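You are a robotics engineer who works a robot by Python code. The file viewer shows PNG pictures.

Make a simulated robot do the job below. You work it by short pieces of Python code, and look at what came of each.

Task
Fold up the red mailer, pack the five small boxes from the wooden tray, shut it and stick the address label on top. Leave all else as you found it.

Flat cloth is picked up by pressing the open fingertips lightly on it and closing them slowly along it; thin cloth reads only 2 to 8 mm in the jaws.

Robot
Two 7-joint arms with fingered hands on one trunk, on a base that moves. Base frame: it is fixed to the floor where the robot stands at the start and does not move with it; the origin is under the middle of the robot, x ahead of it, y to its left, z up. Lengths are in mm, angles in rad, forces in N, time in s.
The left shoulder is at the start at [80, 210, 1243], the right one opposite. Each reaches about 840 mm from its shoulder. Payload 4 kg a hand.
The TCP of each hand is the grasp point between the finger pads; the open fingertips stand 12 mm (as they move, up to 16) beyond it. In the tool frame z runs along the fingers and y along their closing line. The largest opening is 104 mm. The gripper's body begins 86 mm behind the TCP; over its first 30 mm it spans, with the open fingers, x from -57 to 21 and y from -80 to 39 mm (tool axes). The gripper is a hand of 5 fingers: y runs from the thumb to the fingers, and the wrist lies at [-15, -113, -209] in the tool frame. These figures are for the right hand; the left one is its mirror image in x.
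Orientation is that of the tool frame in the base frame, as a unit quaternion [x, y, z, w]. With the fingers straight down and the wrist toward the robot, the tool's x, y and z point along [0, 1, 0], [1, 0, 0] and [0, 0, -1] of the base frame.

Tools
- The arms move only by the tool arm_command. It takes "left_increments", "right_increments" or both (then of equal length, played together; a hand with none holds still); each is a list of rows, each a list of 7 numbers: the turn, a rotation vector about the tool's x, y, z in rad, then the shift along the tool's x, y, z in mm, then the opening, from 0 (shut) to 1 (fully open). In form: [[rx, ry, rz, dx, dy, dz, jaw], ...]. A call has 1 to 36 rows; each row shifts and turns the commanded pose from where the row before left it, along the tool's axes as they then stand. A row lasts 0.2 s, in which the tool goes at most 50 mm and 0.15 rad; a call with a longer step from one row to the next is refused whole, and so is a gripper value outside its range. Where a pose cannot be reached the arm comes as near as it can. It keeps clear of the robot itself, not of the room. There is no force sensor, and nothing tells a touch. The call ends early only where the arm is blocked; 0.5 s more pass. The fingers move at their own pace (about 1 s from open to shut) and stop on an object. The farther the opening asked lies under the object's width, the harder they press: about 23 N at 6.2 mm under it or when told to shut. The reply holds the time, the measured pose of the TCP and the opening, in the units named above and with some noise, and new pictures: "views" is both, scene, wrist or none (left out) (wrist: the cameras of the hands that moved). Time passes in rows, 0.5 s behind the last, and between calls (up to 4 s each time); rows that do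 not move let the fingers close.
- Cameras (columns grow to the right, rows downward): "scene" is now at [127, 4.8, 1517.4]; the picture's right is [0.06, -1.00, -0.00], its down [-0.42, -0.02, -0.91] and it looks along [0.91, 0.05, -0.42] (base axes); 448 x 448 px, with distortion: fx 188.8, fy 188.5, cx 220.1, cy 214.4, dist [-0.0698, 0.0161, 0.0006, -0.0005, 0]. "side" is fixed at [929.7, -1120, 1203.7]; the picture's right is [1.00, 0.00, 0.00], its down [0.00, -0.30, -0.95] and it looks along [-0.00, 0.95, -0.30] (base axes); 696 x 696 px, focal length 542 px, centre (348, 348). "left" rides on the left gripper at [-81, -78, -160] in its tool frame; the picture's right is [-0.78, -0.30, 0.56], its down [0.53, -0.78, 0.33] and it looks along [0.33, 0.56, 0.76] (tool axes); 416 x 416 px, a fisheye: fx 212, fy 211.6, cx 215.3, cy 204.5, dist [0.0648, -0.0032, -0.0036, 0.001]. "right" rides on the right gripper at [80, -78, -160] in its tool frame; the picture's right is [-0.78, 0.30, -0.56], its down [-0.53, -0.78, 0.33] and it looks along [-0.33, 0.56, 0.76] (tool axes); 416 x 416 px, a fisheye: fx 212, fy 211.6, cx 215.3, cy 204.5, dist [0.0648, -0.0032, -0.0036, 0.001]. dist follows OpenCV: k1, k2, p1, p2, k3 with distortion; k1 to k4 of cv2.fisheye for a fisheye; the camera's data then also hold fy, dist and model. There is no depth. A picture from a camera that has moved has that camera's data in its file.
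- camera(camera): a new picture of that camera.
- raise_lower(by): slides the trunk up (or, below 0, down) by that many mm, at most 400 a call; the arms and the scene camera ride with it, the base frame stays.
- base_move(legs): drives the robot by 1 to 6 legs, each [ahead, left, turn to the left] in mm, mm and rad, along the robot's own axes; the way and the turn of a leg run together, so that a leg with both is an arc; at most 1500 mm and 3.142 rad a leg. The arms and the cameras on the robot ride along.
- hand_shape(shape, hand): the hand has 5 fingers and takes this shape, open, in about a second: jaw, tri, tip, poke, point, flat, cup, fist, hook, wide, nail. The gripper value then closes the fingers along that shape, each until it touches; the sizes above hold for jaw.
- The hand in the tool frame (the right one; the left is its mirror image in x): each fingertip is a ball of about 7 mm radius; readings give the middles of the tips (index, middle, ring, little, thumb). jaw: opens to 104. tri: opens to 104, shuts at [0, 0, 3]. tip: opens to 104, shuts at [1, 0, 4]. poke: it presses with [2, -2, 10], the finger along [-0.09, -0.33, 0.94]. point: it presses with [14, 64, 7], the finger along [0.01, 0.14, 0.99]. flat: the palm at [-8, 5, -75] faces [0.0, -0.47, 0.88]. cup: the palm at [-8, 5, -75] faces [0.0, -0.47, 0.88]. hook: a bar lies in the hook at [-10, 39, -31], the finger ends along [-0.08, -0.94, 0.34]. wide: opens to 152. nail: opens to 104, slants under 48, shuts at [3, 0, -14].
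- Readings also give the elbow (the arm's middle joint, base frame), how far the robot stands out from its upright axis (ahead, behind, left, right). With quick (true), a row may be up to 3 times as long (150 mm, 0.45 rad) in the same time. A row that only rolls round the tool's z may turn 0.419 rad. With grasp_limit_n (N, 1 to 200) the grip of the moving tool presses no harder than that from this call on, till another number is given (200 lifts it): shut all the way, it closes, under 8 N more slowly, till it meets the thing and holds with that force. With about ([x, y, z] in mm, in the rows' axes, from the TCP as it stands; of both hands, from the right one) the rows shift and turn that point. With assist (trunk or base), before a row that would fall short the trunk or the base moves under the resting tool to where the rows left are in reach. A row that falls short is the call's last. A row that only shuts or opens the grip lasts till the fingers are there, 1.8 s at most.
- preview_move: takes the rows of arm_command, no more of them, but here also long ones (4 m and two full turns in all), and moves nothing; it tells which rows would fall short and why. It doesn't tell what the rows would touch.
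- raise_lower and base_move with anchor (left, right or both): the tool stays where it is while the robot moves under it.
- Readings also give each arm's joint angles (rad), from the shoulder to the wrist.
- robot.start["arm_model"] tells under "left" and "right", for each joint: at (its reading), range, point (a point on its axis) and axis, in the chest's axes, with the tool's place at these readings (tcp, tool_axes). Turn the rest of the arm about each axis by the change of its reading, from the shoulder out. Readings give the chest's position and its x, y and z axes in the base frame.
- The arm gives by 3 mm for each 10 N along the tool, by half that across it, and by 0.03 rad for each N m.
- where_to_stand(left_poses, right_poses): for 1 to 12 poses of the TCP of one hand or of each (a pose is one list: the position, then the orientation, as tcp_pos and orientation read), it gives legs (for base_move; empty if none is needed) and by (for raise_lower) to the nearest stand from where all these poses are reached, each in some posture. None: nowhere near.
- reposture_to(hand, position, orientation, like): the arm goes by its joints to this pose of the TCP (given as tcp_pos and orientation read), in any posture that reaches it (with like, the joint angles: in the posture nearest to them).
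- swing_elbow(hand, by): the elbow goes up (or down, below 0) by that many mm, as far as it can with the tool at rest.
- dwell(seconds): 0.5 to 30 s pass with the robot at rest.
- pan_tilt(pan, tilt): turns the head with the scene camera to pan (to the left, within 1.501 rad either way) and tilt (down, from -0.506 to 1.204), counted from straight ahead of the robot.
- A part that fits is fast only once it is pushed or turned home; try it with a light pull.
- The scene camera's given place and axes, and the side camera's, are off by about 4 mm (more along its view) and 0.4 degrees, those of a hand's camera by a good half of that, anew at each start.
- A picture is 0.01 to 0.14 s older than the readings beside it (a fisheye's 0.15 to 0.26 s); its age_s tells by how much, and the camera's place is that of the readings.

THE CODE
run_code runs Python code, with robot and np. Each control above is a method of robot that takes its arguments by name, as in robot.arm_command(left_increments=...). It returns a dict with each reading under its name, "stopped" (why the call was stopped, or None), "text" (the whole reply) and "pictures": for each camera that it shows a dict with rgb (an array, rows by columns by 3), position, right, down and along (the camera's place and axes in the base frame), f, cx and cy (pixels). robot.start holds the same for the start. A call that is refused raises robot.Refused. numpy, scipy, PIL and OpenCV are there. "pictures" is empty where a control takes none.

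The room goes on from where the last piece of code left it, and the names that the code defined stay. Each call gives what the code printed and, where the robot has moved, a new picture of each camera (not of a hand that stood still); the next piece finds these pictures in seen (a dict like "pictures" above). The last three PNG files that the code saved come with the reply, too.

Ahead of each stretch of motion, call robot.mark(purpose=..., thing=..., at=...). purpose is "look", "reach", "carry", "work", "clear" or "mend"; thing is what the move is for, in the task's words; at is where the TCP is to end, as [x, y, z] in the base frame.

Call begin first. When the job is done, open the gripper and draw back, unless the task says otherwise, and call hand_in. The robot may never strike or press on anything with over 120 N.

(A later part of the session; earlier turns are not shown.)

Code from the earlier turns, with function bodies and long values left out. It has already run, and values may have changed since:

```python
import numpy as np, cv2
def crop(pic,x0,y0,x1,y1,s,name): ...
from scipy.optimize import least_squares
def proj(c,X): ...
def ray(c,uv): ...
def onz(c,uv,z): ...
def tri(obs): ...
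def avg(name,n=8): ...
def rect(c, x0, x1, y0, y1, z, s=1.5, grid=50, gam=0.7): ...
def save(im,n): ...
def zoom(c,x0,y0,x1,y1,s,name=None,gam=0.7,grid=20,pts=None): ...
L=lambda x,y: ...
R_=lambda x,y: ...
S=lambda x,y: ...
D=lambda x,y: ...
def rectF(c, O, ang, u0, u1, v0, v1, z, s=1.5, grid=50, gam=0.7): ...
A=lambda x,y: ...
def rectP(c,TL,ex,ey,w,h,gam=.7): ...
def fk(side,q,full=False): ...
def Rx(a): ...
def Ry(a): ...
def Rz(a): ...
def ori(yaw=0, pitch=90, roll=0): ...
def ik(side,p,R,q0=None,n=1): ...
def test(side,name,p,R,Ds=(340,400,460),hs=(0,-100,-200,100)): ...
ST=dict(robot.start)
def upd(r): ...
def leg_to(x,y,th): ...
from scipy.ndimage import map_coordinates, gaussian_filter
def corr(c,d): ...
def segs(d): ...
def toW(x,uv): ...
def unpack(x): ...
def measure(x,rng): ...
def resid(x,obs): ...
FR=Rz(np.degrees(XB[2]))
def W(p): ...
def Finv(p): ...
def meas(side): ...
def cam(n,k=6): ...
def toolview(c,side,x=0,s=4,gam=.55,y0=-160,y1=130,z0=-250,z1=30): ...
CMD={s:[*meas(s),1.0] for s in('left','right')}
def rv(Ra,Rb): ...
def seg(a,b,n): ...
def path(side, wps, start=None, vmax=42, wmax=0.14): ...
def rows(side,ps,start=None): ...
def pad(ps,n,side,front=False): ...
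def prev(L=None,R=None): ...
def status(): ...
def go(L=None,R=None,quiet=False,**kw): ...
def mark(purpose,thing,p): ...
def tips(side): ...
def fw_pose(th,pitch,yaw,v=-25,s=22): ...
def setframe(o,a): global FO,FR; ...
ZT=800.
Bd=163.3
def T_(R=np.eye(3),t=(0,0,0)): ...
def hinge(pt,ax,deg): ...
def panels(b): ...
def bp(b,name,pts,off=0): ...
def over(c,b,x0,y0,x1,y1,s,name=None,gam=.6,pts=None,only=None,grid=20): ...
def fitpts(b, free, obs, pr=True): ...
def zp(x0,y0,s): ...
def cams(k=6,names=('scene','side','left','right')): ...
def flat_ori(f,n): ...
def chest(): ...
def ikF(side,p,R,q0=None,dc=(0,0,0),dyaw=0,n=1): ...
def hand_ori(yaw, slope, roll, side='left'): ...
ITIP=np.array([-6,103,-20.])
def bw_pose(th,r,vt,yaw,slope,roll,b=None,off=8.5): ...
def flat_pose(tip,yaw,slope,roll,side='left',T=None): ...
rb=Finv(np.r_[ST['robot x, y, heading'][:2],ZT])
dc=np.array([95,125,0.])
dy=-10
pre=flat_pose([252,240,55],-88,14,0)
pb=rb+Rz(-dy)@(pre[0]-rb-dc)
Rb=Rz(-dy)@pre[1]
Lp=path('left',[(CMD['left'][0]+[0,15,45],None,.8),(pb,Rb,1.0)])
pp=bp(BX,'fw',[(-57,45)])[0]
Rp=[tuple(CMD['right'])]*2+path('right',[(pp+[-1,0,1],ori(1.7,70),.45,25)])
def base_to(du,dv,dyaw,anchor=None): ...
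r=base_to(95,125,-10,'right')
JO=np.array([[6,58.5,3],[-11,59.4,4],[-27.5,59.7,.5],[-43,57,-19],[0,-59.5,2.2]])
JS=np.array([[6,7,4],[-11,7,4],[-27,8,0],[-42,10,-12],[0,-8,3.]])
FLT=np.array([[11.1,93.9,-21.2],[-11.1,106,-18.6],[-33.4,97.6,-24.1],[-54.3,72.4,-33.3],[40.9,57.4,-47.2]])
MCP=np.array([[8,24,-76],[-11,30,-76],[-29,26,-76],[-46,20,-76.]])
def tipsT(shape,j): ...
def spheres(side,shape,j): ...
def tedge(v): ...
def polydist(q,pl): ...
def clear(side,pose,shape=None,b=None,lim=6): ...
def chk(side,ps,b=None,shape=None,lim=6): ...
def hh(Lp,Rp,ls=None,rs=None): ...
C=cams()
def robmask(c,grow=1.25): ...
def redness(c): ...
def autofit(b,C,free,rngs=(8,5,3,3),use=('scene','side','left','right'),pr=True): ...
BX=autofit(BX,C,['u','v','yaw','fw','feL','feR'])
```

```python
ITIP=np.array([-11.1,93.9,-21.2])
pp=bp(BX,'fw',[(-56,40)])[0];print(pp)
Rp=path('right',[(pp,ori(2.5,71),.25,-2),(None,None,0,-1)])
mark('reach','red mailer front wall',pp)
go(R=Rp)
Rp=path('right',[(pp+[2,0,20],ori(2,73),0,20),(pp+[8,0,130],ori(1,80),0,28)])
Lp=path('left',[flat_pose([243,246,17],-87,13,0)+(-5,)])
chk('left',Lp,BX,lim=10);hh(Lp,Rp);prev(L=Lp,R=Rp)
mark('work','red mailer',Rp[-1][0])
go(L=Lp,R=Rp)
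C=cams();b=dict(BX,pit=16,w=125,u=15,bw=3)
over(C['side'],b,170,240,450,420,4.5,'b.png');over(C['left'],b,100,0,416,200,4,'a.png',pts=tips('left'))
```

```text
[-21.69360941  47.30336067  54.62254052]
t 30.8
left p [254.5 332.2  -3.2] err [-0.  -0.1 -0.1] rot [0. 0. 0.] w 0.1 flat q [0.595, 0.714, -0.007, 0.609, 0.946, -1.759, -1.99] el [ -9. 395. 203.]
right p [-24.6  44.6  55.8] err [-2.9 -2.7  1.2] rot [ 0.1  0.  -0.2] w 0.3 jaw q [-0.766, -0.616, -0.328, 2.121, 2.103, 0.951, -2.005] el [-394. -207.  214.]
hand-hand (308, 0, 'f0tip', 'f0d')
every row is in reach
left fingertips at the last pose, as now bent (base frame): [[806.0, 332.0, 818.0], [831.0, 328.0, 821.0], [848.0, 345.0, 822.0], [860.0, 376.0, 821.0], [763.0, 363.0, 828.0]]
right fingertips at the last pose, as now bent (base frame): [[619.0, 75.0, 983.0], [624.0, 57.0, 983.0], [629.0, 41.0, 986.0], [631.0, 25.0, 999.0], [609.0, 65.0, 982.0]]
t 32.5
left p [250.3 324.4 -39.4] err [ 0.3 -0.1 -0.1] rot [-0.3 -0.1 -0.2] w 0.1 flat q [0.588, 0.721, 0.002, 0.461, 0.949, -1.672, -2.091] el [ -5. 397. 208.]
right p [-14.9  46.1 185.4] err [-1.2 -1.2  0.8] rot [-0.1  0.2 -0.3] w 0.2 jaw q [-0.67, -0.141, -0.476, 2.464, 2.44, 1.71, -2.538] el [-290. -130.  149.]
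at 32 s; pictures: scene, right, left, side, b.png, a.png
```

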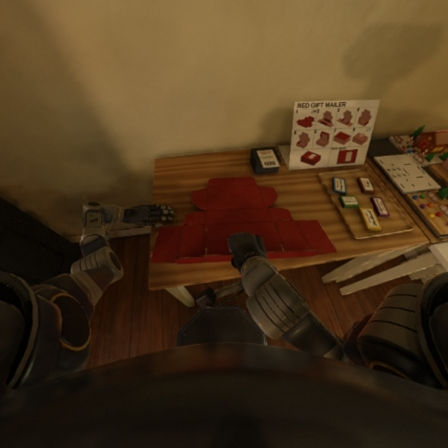

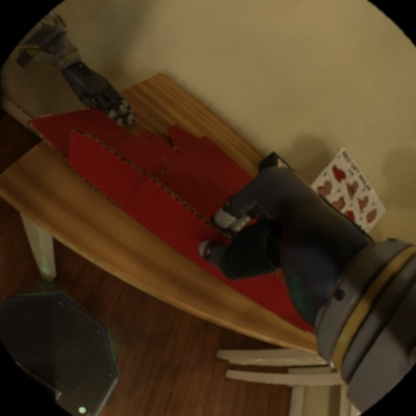

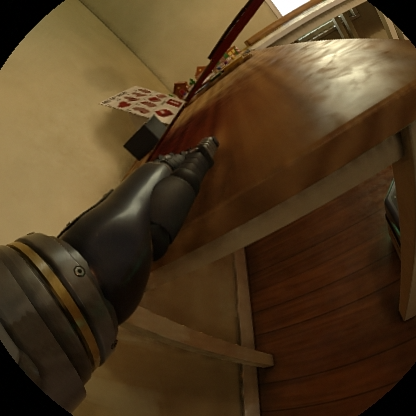

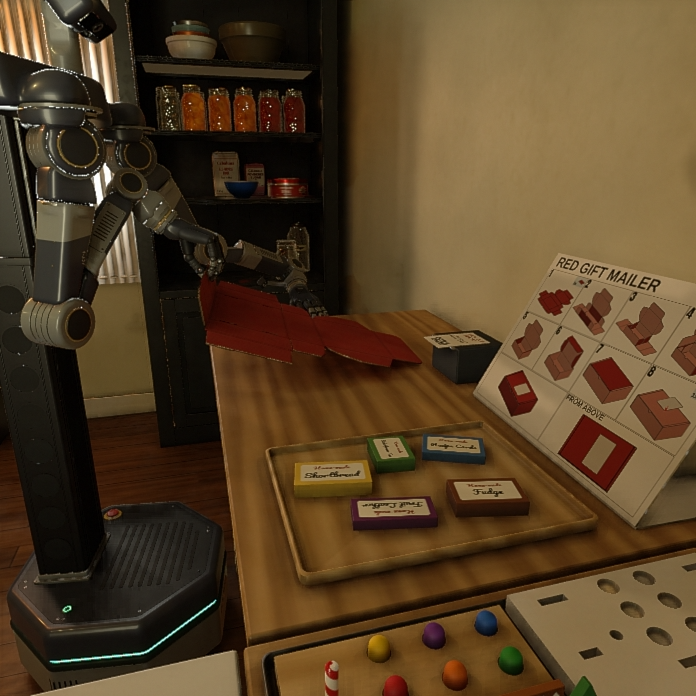

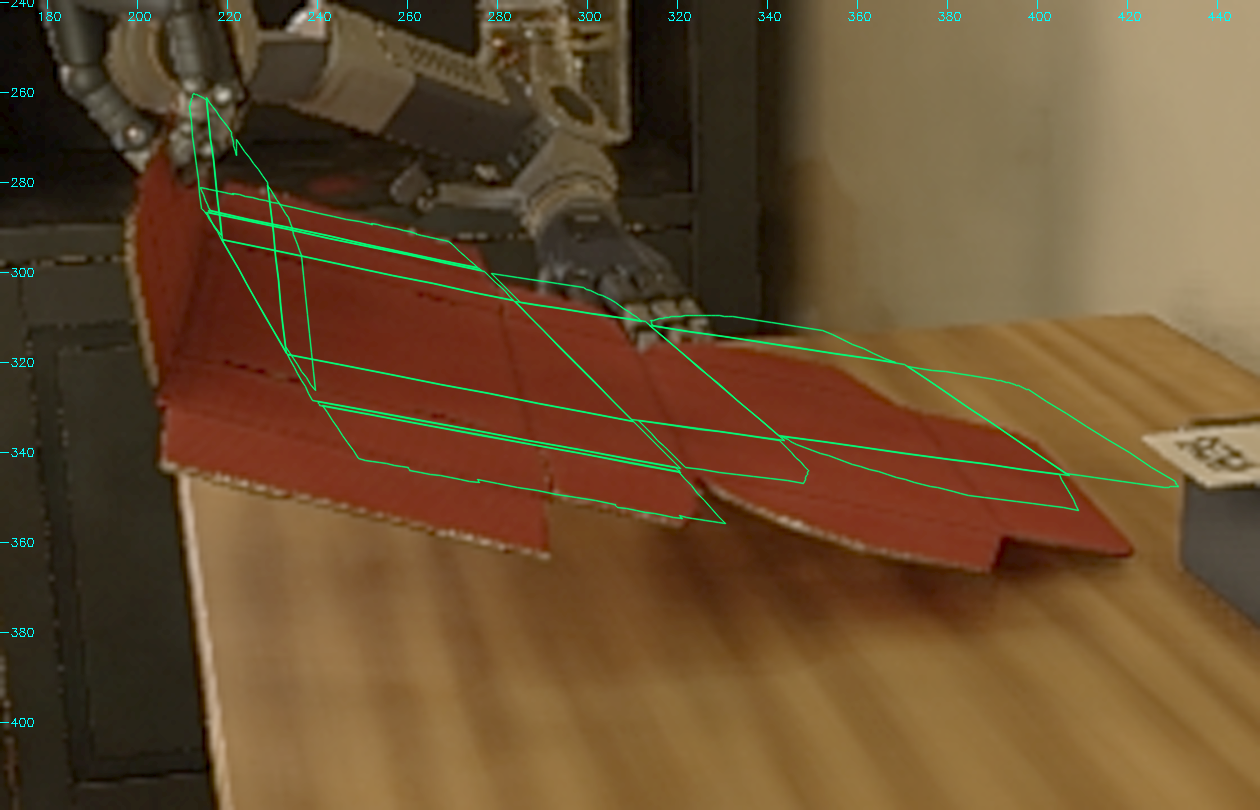

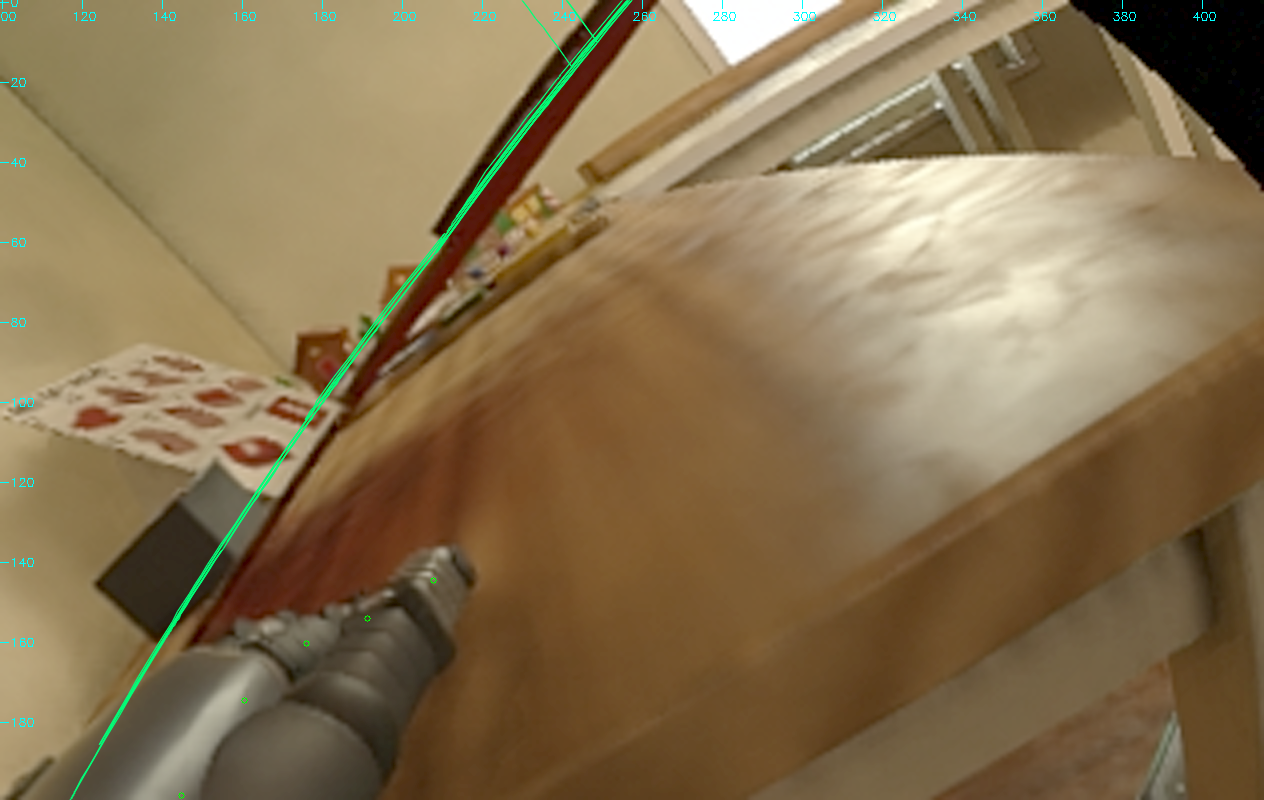

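```python
Z=zp(170,240,4.5)
b=fitpts(b,['u','v','w','yaw','pit','rol'],[(C['side'],'iR',(5.5,-285),Z(162,467)),(C['side'],'iR',(158,-285),Z(549,558)),(C['side'],'dR',(372,-182.7),Z(989,571)),(C['side'],'tuck',(469,-105),Z(1131,552)),
 (C['scene'],'iR',(5.5,-285),(335.5,251)),(C['scene'],'iL',(5.5,285),(153,262)),(C['scene'],'iL',(158,285),(158,228))])
b=autofit(b,C,['u','v','w','yaw','pit','rol','fw','bw','lid','tuck','oL','oR'],use=('scene','side','right'))
over(C['scene'],b,140,160,345,300,6,'c.png');over(C['side'],b,170,240,450,420,4.5,'b.png')
for n,p in(('beL',(166.5,200)),('beL',(223,200)),('dL',(313,182.7)),('iL',(158,285)),('bw',(240,114)),('tuck',(473,94)),('tuck',(473,-94))): print(n,bp(b,n,[p]).round())
```

```text
{'u': -16.3, 'v': 5.9, 'w': 130.6, 'yaw': -5.8, 'pit': 17.8, 'rol': 0.3} [-0.6 -0.3  0.8  0.6  1.3  0.3  1.5  0.5  2.   1.1 -4.   1.9  0.6 -0.2]
{'u': '-13.5±0.5', 'v': '9.3±1.0', 'w': '127.6±0.9', 'yaw': '-7.0±0.1', 'pit': '18.5±0.6', 'rol': '-1.0±0.2', 'fw': '65.7±1.2', 'bw': '5.8±2.1', 'lid': '-2.2±1.9', 'tuck': '-2.1±1.2', 'oL': '1.1±0.6', 'oR': '0.4±0.6'} {'scene': 163, 'side': 118, 'right': 102} med 0.33
beL [[167. 189.  73.]]
beL [[221. 182.  61.]]
dL [[306. 154.  39.]]
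iL [[169. 274.  77.]]
bw [[228.  95.  59.]]
tuck [[448.  48.  -4.]]
tuck [[ 426. -139.   -0.]]
at 32 s; pictures: c.png, b.png
```

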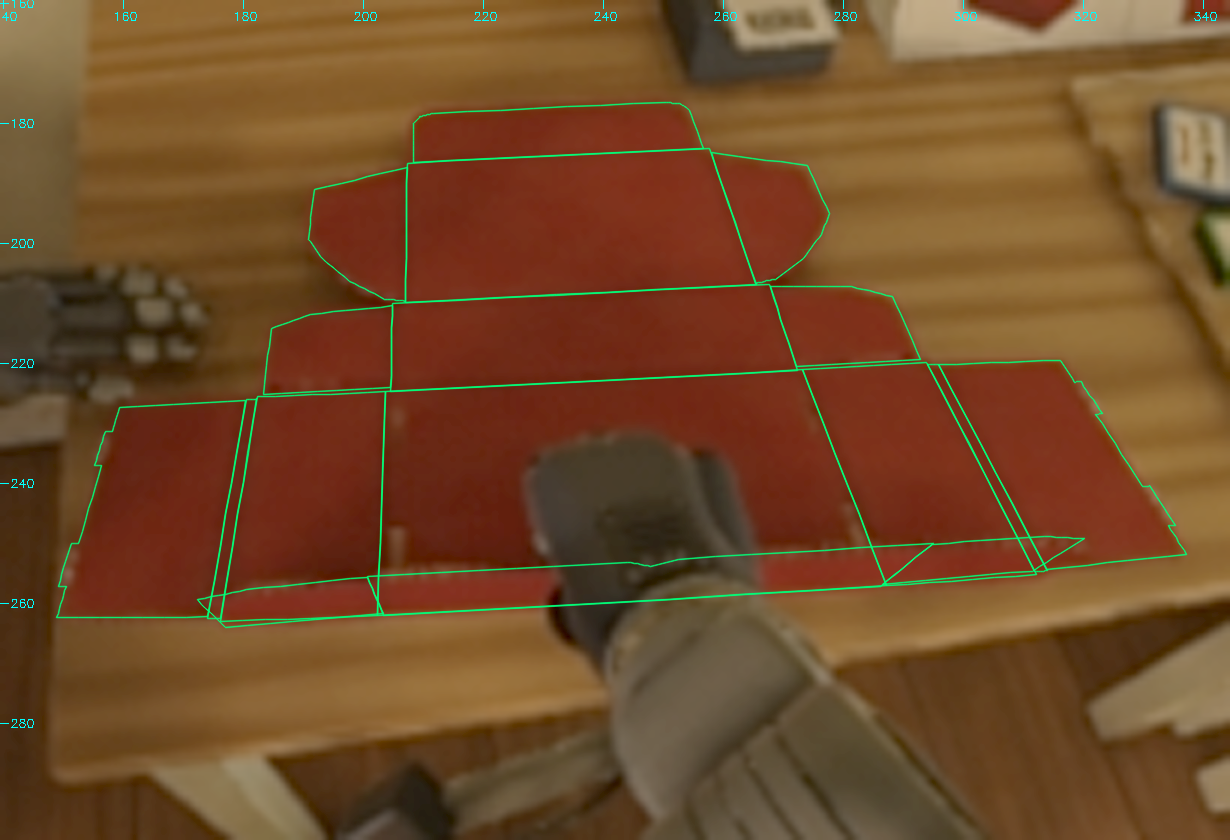

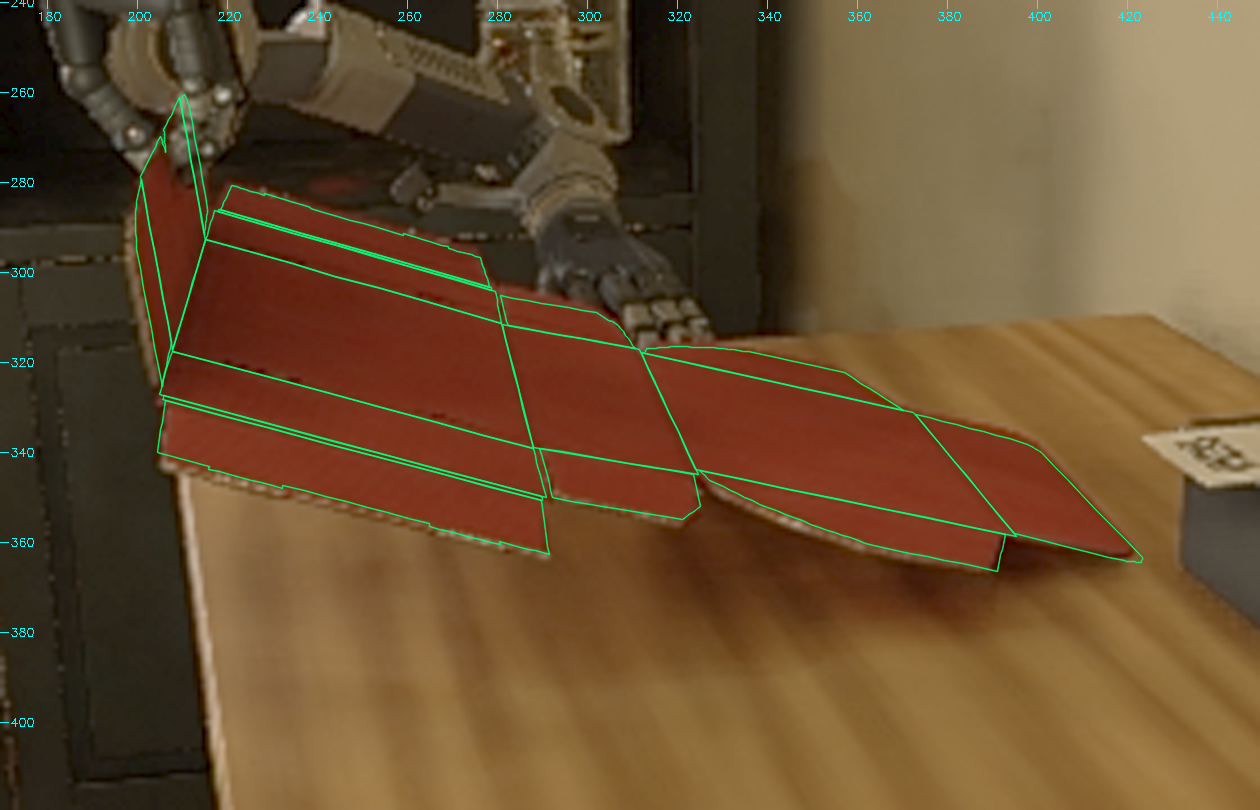

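```python
TTIP=np.array([-40.9,57.4,-47.2])
def loc(b,p,R=None):
    Q=Rz(b['yaw']);p=Q@np.array(p,float)+[b['u'],b['v'],0]
    return p if R is None else (p,Q@R)
def bw_pose(th,r,vt,yaw,slope,roll,b,off=9):
    t=np.radians(th);e=np.array([np.cos(t),0,np.sin(t)]);n=np.array([-np.sin(t),0,np.cos(t)])
    R=hand_ori(yaw,slope,roll);tip=np.array([Bd,vt,1.5])+r*e-off*n
    return (*loc(b,tip-R@TTIP,R),1.0)
b0=dict(BX,u=-12,v=6,yaw=0,fw=70,feL=0,feR=0)
for sl in(7,10,13):
    R=hand_ori(-88,sl,0);p=np.array([213,111,21])-R@TTIP;print(sl,clear('left',(p,R,1),b=dict(b,yaw=0),lim=14))
for th,sl,ro in[(28,10,0),(45,10,0),(60,12,0),(75,15,0),(90,18,0),(105,20,0),(120,22,0),(135,24,0)]:
    p=bw_pose(th,60,103,-88,sl,ro,b0);print(th,clear('left',p,b=dict(b0,bw=th),lim=8))
for pt in(75,82,90):
    R=ori(0,pt);j=.9;p=loc(b0,[62,40,5])-R@tipsT('jaw',j)[1]
    print(pt,p.round(),clear('right',(p,R,j),b=dict(b0,bw=135),lim=30))
```

```text
7 {'TABLE': ('cuff', 6), 'lid': ('f2p', 3), 'dL': ('palm', -9), 'iL': ('cam', 10)}
10 {'TABLE': ('f0tip', 7), 'lid': ('f2p', 2), 'dL': ('palm', -12), 'iL': ('cam', 6)}
13 {'TABLE': ('f0tip', 4), 'lid': ('f2p', 1), 'dL': ('palm', -15), 'iL': ('cam', 5)}
28 {'TABLE': ('f0tip', 7), 'bw': ('thd', -2), 'beL': ('thp', -4), 'dL': ('f0p', 4)}
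45 {'bw': ('thd', -1), 'beL': ('thd', -1)}
60 {'bw': ('thd', -1), 'beL': ('thd', -1)}
75 {'bw': ('thd', -1), 'lid': ('thd', 8), 'beL': ('thd', 0)}
90 {'bw': ('thd', 0), 'lid': ('thd', 7), 'beL': ('thd', 1)}
105 {'bw': ('thtip', 1), 'lid': ('thd', 8), 'beL': ('thd', 2)}
120 {'bw': ('thtip', 1), 'beL': ('thd', 3)}
135 {'bw': ('thtip', 0), 'beL': ('thd', 4)}
75 [-3. 57. -5.] {'TABLE': ('f1tip', -2), 'base': ('f1tip', -4), 'fw': ('palm', -4), 'lid': ('f1d', 29)}
82 [-4. 57.  1.] {'TABLE': ('f1tip', -2), 'base': ('f1tip', -4), 'fw': ('thp', 0), 'lid': ('f1d', 25)}
90 [-4. 57.  9.] {'TABLE': ('f1tip', -2), 'base': ('f1tip', -4), 'fw': ('thp', -5), 'bw': ('f1d', 29), 'lid': ('cuff', 17), 'tuck': ('cuff', 11)}
at 32 s; pictures: none, as the robot has not moved
```

```python
b0=dict(BX,u=-9,v=7,yaw=-2,fw=70,feL=0,feR=0)
pin=bw_pose(28,58,104,-87,8,0,b0);print(pin[0]+pin[1]@TTIP)
Lp=path('left',[(pin[0]+[0,60,0],pin[1],1,40),(pin[0],pin[1],1,25)])
Rp=path('right',[(CMD['right'][0]+[3,0,12],ori(4,80),0,-3)]);Rp=pad(Rp,len(Lp),'right')
Rp+=path('right',[([-16,47,100],ori(6,79),0,30),([-18,47,58],ori(6,77),0,18)],start=Rp[-1])
chk('left',Lp,None,lim=7);prev(L=Lp,R=Rp);hh(Lp,Rp)
mark('reach','red mailer back wall',pin[0])
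go(L=Lp,R=Rp)
C=cams();b=dict(b0,pit=-8,bw=3,fw=78)
b=autofit(b,C,['u','v','w','yaw','pit','rol','fw','bw','lid'],use=('scene','side','right'),rngs=(12,8,5,3))
over(C['scene'],b,140,160,345,300,6,'c.png');over(C['side'],b,170,240,450,420,4.5,'b.png')
```

```text
[213.23250392 103.30286256  20.78282231]
every row is in reach
left fingertips at the last pose, as now bent (base frame): [[861.0, 154.0, 816.0], [886.0, 149.0, 820.0], [904.0, 166.0, 820.0], [916.0, 197.0, 817.0], [819.0, 187.0, 822.0]]
right fingertips at the last pose, as now bent (base frame): [[617.0, 70.0, 856.0], [621.0, 56.0, 857.0], [626.0, 40.0, 860.0], [629.0, 26.0, 872.0], [607.0, 62.0, 855.0]]
hand-hand (206, 13, 'thtip', 'f1d')
t 36.3
left p [256.4 130.9 -45.3] err [ 2.8 -1.5  2.6] rot [-0.  -0.1 -0.2] w 0.1 flat q [0.168, 0.609, 0.073, 0.557, 1.115, -1.422, -1.95] el [-19. 317. 184.]
right p [-20.5  46.   61.6] err [-2.5 -1.   3.6] rot [ 0.  -0.2  0. ] w 0.2 jaw q [-0.654, -0.571, -0.316, 2.18, 2.377, 0.962, -2.327] el [-400. -184.  202.]
{'u': '-5.0±0.5', 'v': '7.9±0.9', 'w': '6.1±0.9', 'yaw': '-2.6±0.1', 'pit': '-7.6±0.4', 'rol': '1.2±0.1', 'fw': '81.3±0.5', 'bw': '4.8±1.4', 'lid': '-4.4±1.4'} {'scene': 204, 'side': 130, 'right': 106} med 0.41
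at 36 s; pictures: scene, right, left, side, c.png, b.png
```

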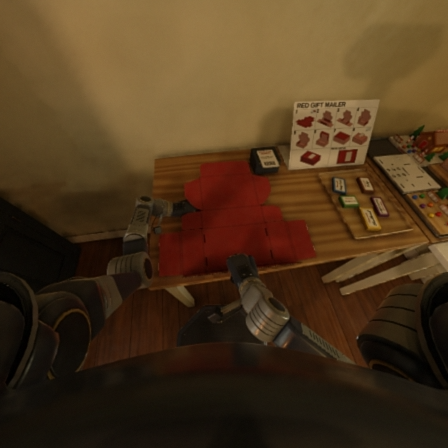

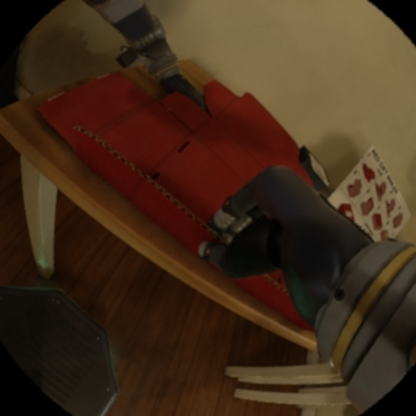

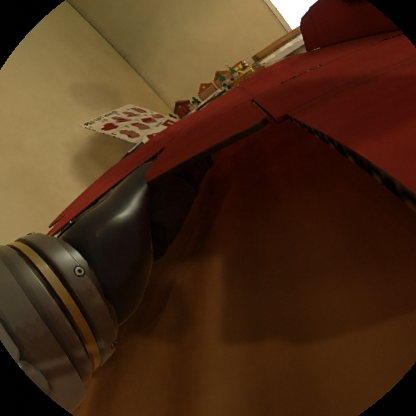

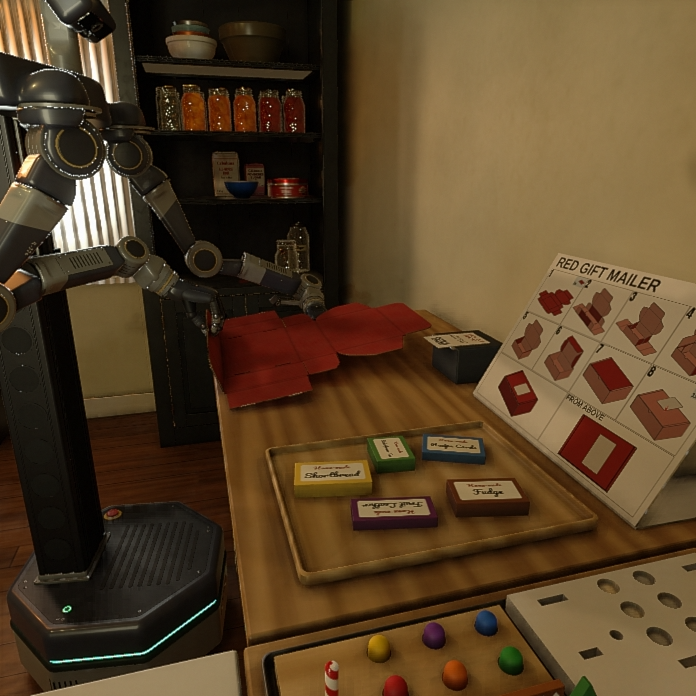

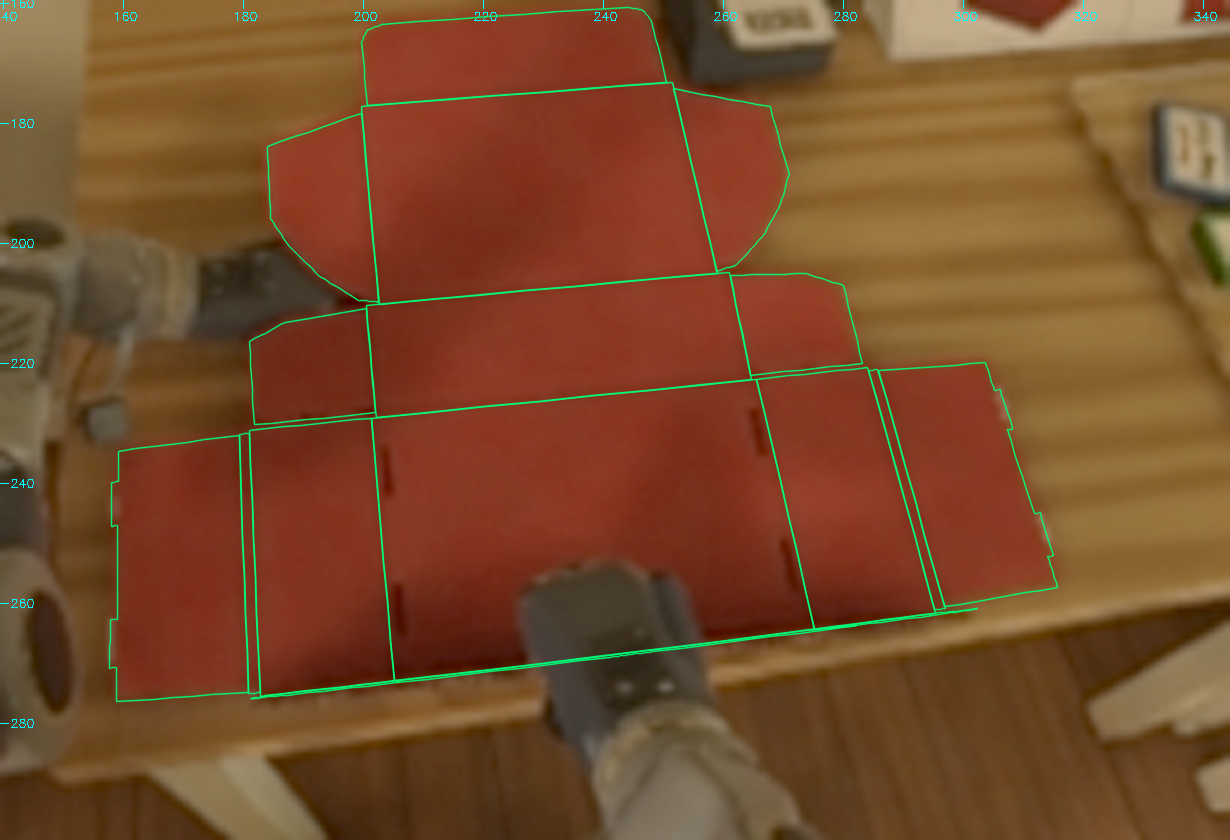

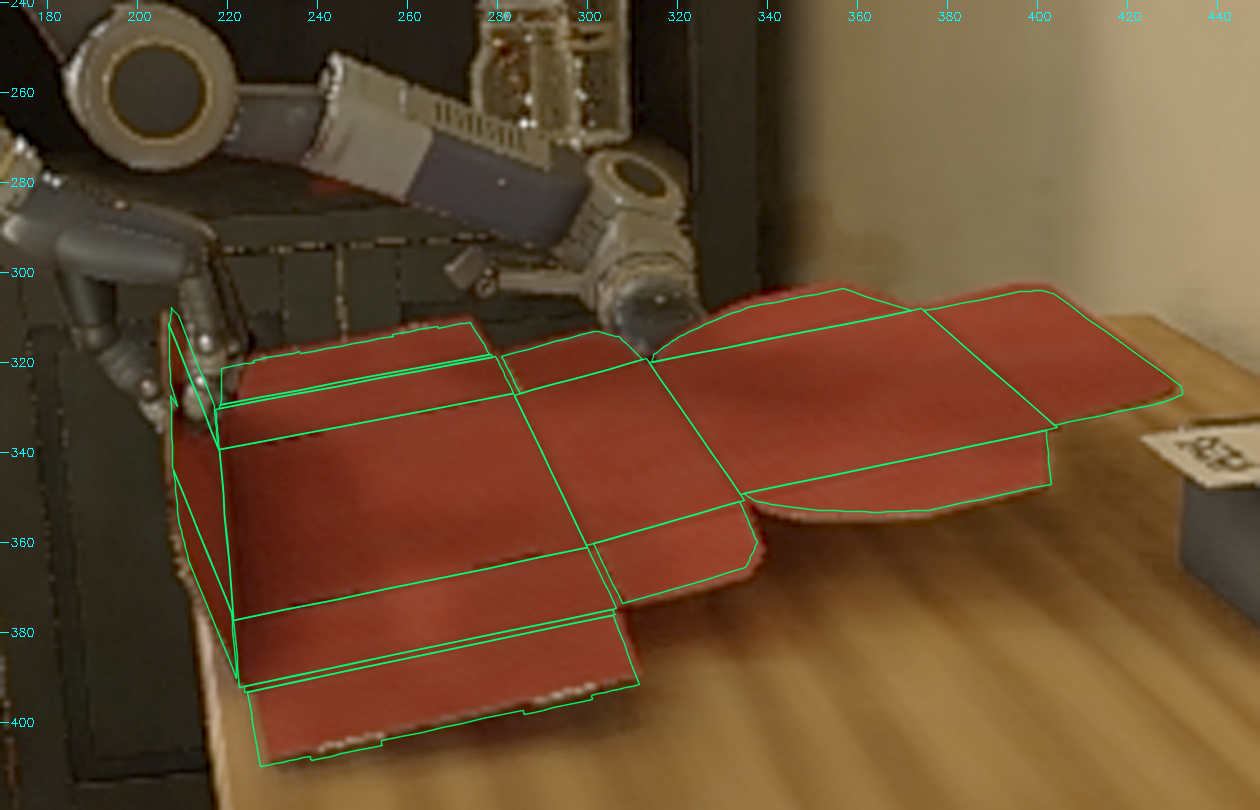

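```python
b0=dict(BX,u=-5,v=7.5,yaw=-2.6,fw=70,feL=0,feR=0)
Rr=ori(-2,83);j=.9
def rpress(b,ul,vl,w,R,j): return loc(b,[ul,vl,w])-R@tipsT('jaw',j)[1]
Rp=path('right',[([-12,47,58],ori(4,79),.45,-2),([-5,52,42],ori(1,81),.85,-2),(rpress(b0,63,42,24,Rr,j),Rr,j,-2),(rpress(b0,63,42,4,Rr,j),Rr,j,10)])
chk('right',Rp,[b]*4+[dict(b0,pit=-5)]*2+[b0]*9)
mark('work','red mailer base',Rp[-1][0])
go(R=Rp)
C=cams();print(tips('right').round(1),tips('left').round(1))
b=autofit(dict(b0,bw=24),C,['u','v','yaw','pit','fw','bw','lid','beL','dL'],use=('scene','side','right'),rngs=(14,8,5,3))
over(C['scene'],b,140,140,345,300,6,'c.png');over(C['side'],b,170,240,450,420,4.5,'b.png')
```

```text
right 4 [ 1. 56. 32.] {'fw': ('thd', 5)}
right 5 [ 6. 59. 21.] {'fw': ('thp', -6)}
right 6 [ 6. 59. 11.] {'base': ('f1tip', 5), 'fw': ('thp', -1)}
right 7 [ 6. 59.  1.] {'TABLE': ('f1tip', -3), 'base': ('f1tip', -5), 'fw': ('thp', -2)}
t 38.4
left p [255.9 131.  -45.7] err [ 2.3 -1.5  2.2] rot [-0.1 -0.2 -0.3] w 0.1 flat q [0.168, 0.618, 0.073, 0.539, 1.115, -1.422, -1.955] el [-16. 318. 189.]
right p [ 5.  57.5 11.3] err [-1.  -2.   9.9] rot [-1.5  0.1 -0.2] w 92.5 jaw q [-0.578, -0.393, -0.367, 1.963, 2.388, 1.058, -2.201] el [-359. -154.  176.]
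[[ 63.6  61.3  17.7]
 [ 56.1  45.2  17.7]
 [ 59.   29.1  18.6]
 [ 52.8  12.7  35.2]
 [-50.2  59.6  -0.2]] [[246.7  58.   17.4]
 [269.6  47.1  21.5]
 [291.3  57.   21.4]
 [311.6  84.   17.5]
 [216.  101.8  23.3]]
{'u': '24.8±0.4', 'v': '5.7±0.9', 'yaw': '-2.5±0.1', 'pit': '-9.5±0.3', 'fw': '74.6±0.8', 'bw': '10.0±1.4', 'lid': '-7.1±1.4', 'beL': '10.0±1.9', 'dL': '-3.4±1.2'} {'scene': 131, 'side': 110, 'right': 118} med 0.65
at 39 s; pictures: scene, right, side, c.png, b.png
```

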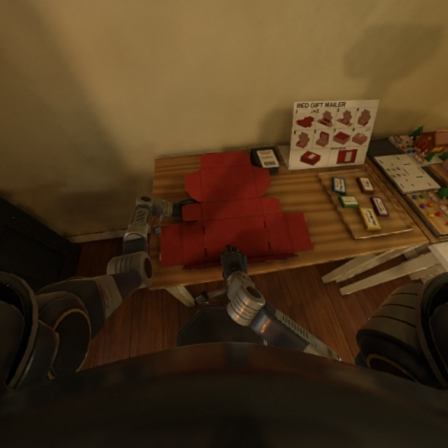

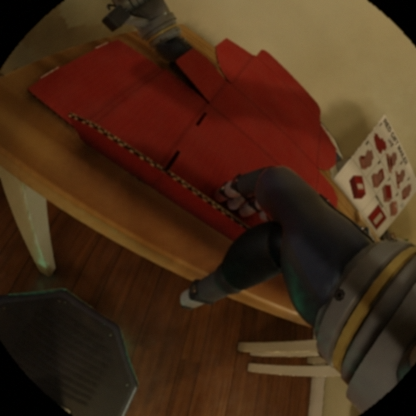

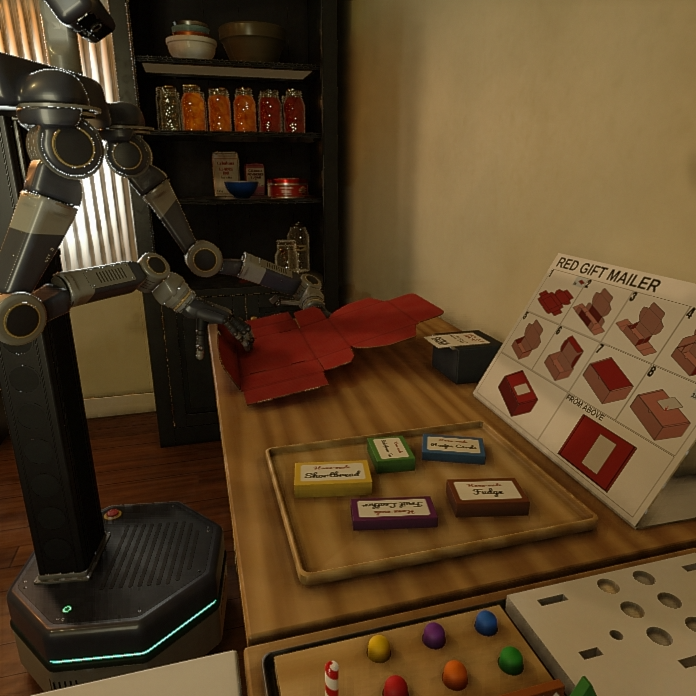

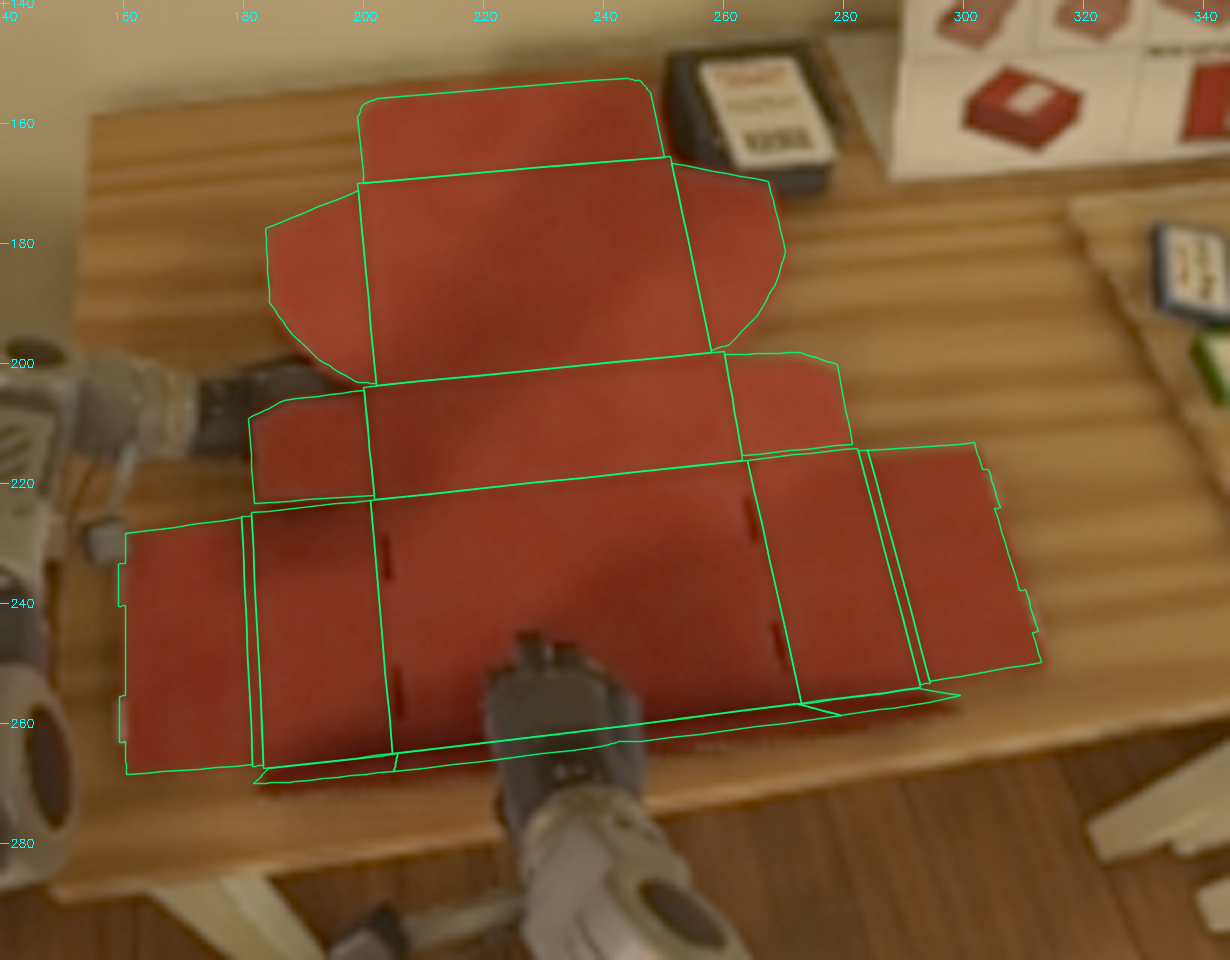

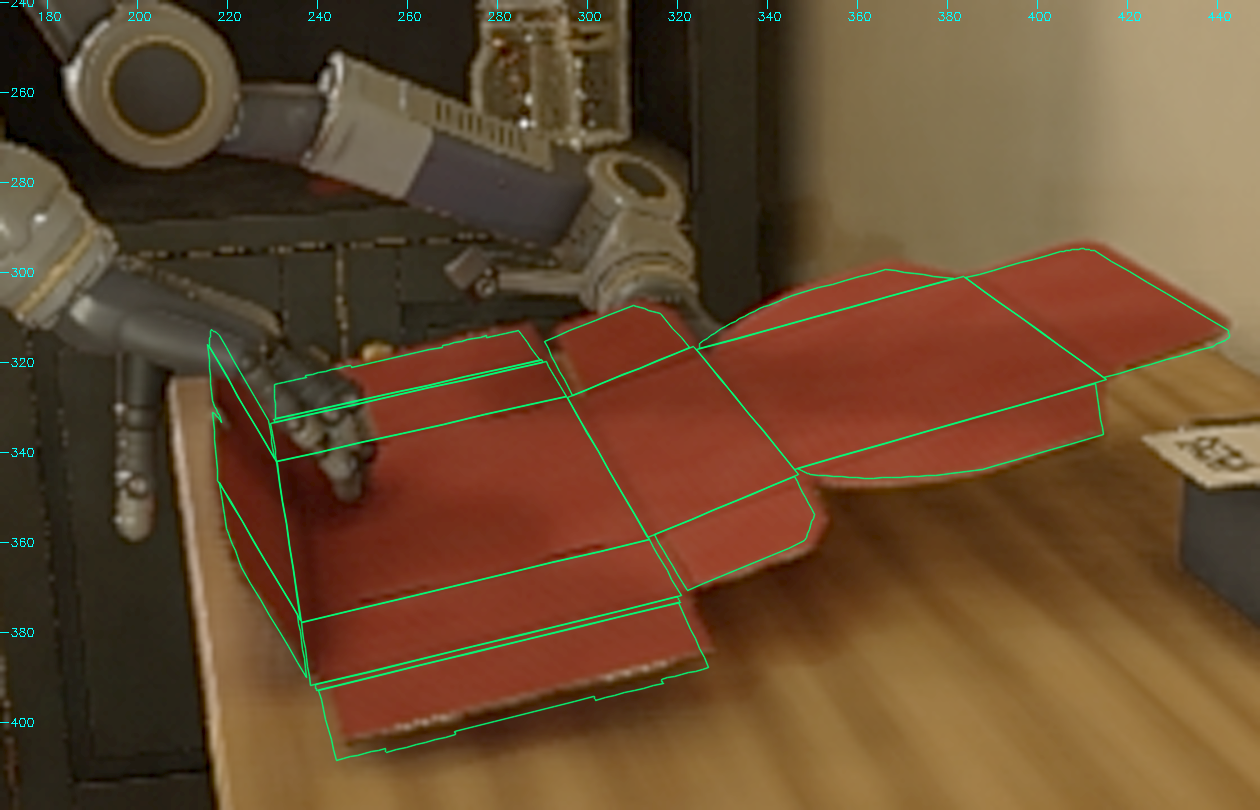

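```python
b=autofit(dict(b,w=3,fw=66),C,['u','v','w','yaw','pit','rol','fw','bw','lid','beL','dL','oL','oR'],use=('scene','side','right'),rngs=(8,5,3,3))
over(C['side'],b,170,280,340,420,7,'b.png',pts=tips('right'));over(C['right'],b,0,0,340,340,3.5,'a.png',pts=tips('right'));zoom(C['left'],0,0,416,416,2.5,'c.png',gam=.5)
```

```text
{'u': '33.5±0.8', 'v': '6.6±0.9', 'w': '-13.3±1.6', 'yaw': '-2.6±0.1', 'pit': '-9.0±0.5', 'rol': '0.6±0.3', 'fw': '66.9±0.9', 'bw': '24.1±1.8', 'lid': '-21.2±2.0', 'beL': '18.8±2.6', 'dL': '-5.6±1.9', 'oL': '4.0±0.8', 'oR': '9.6±0.8'} {'scene': 123, 'side': 109, 'right': 119} med 0.57
at 39 s; pictures: b.png, a.png, c.png
```

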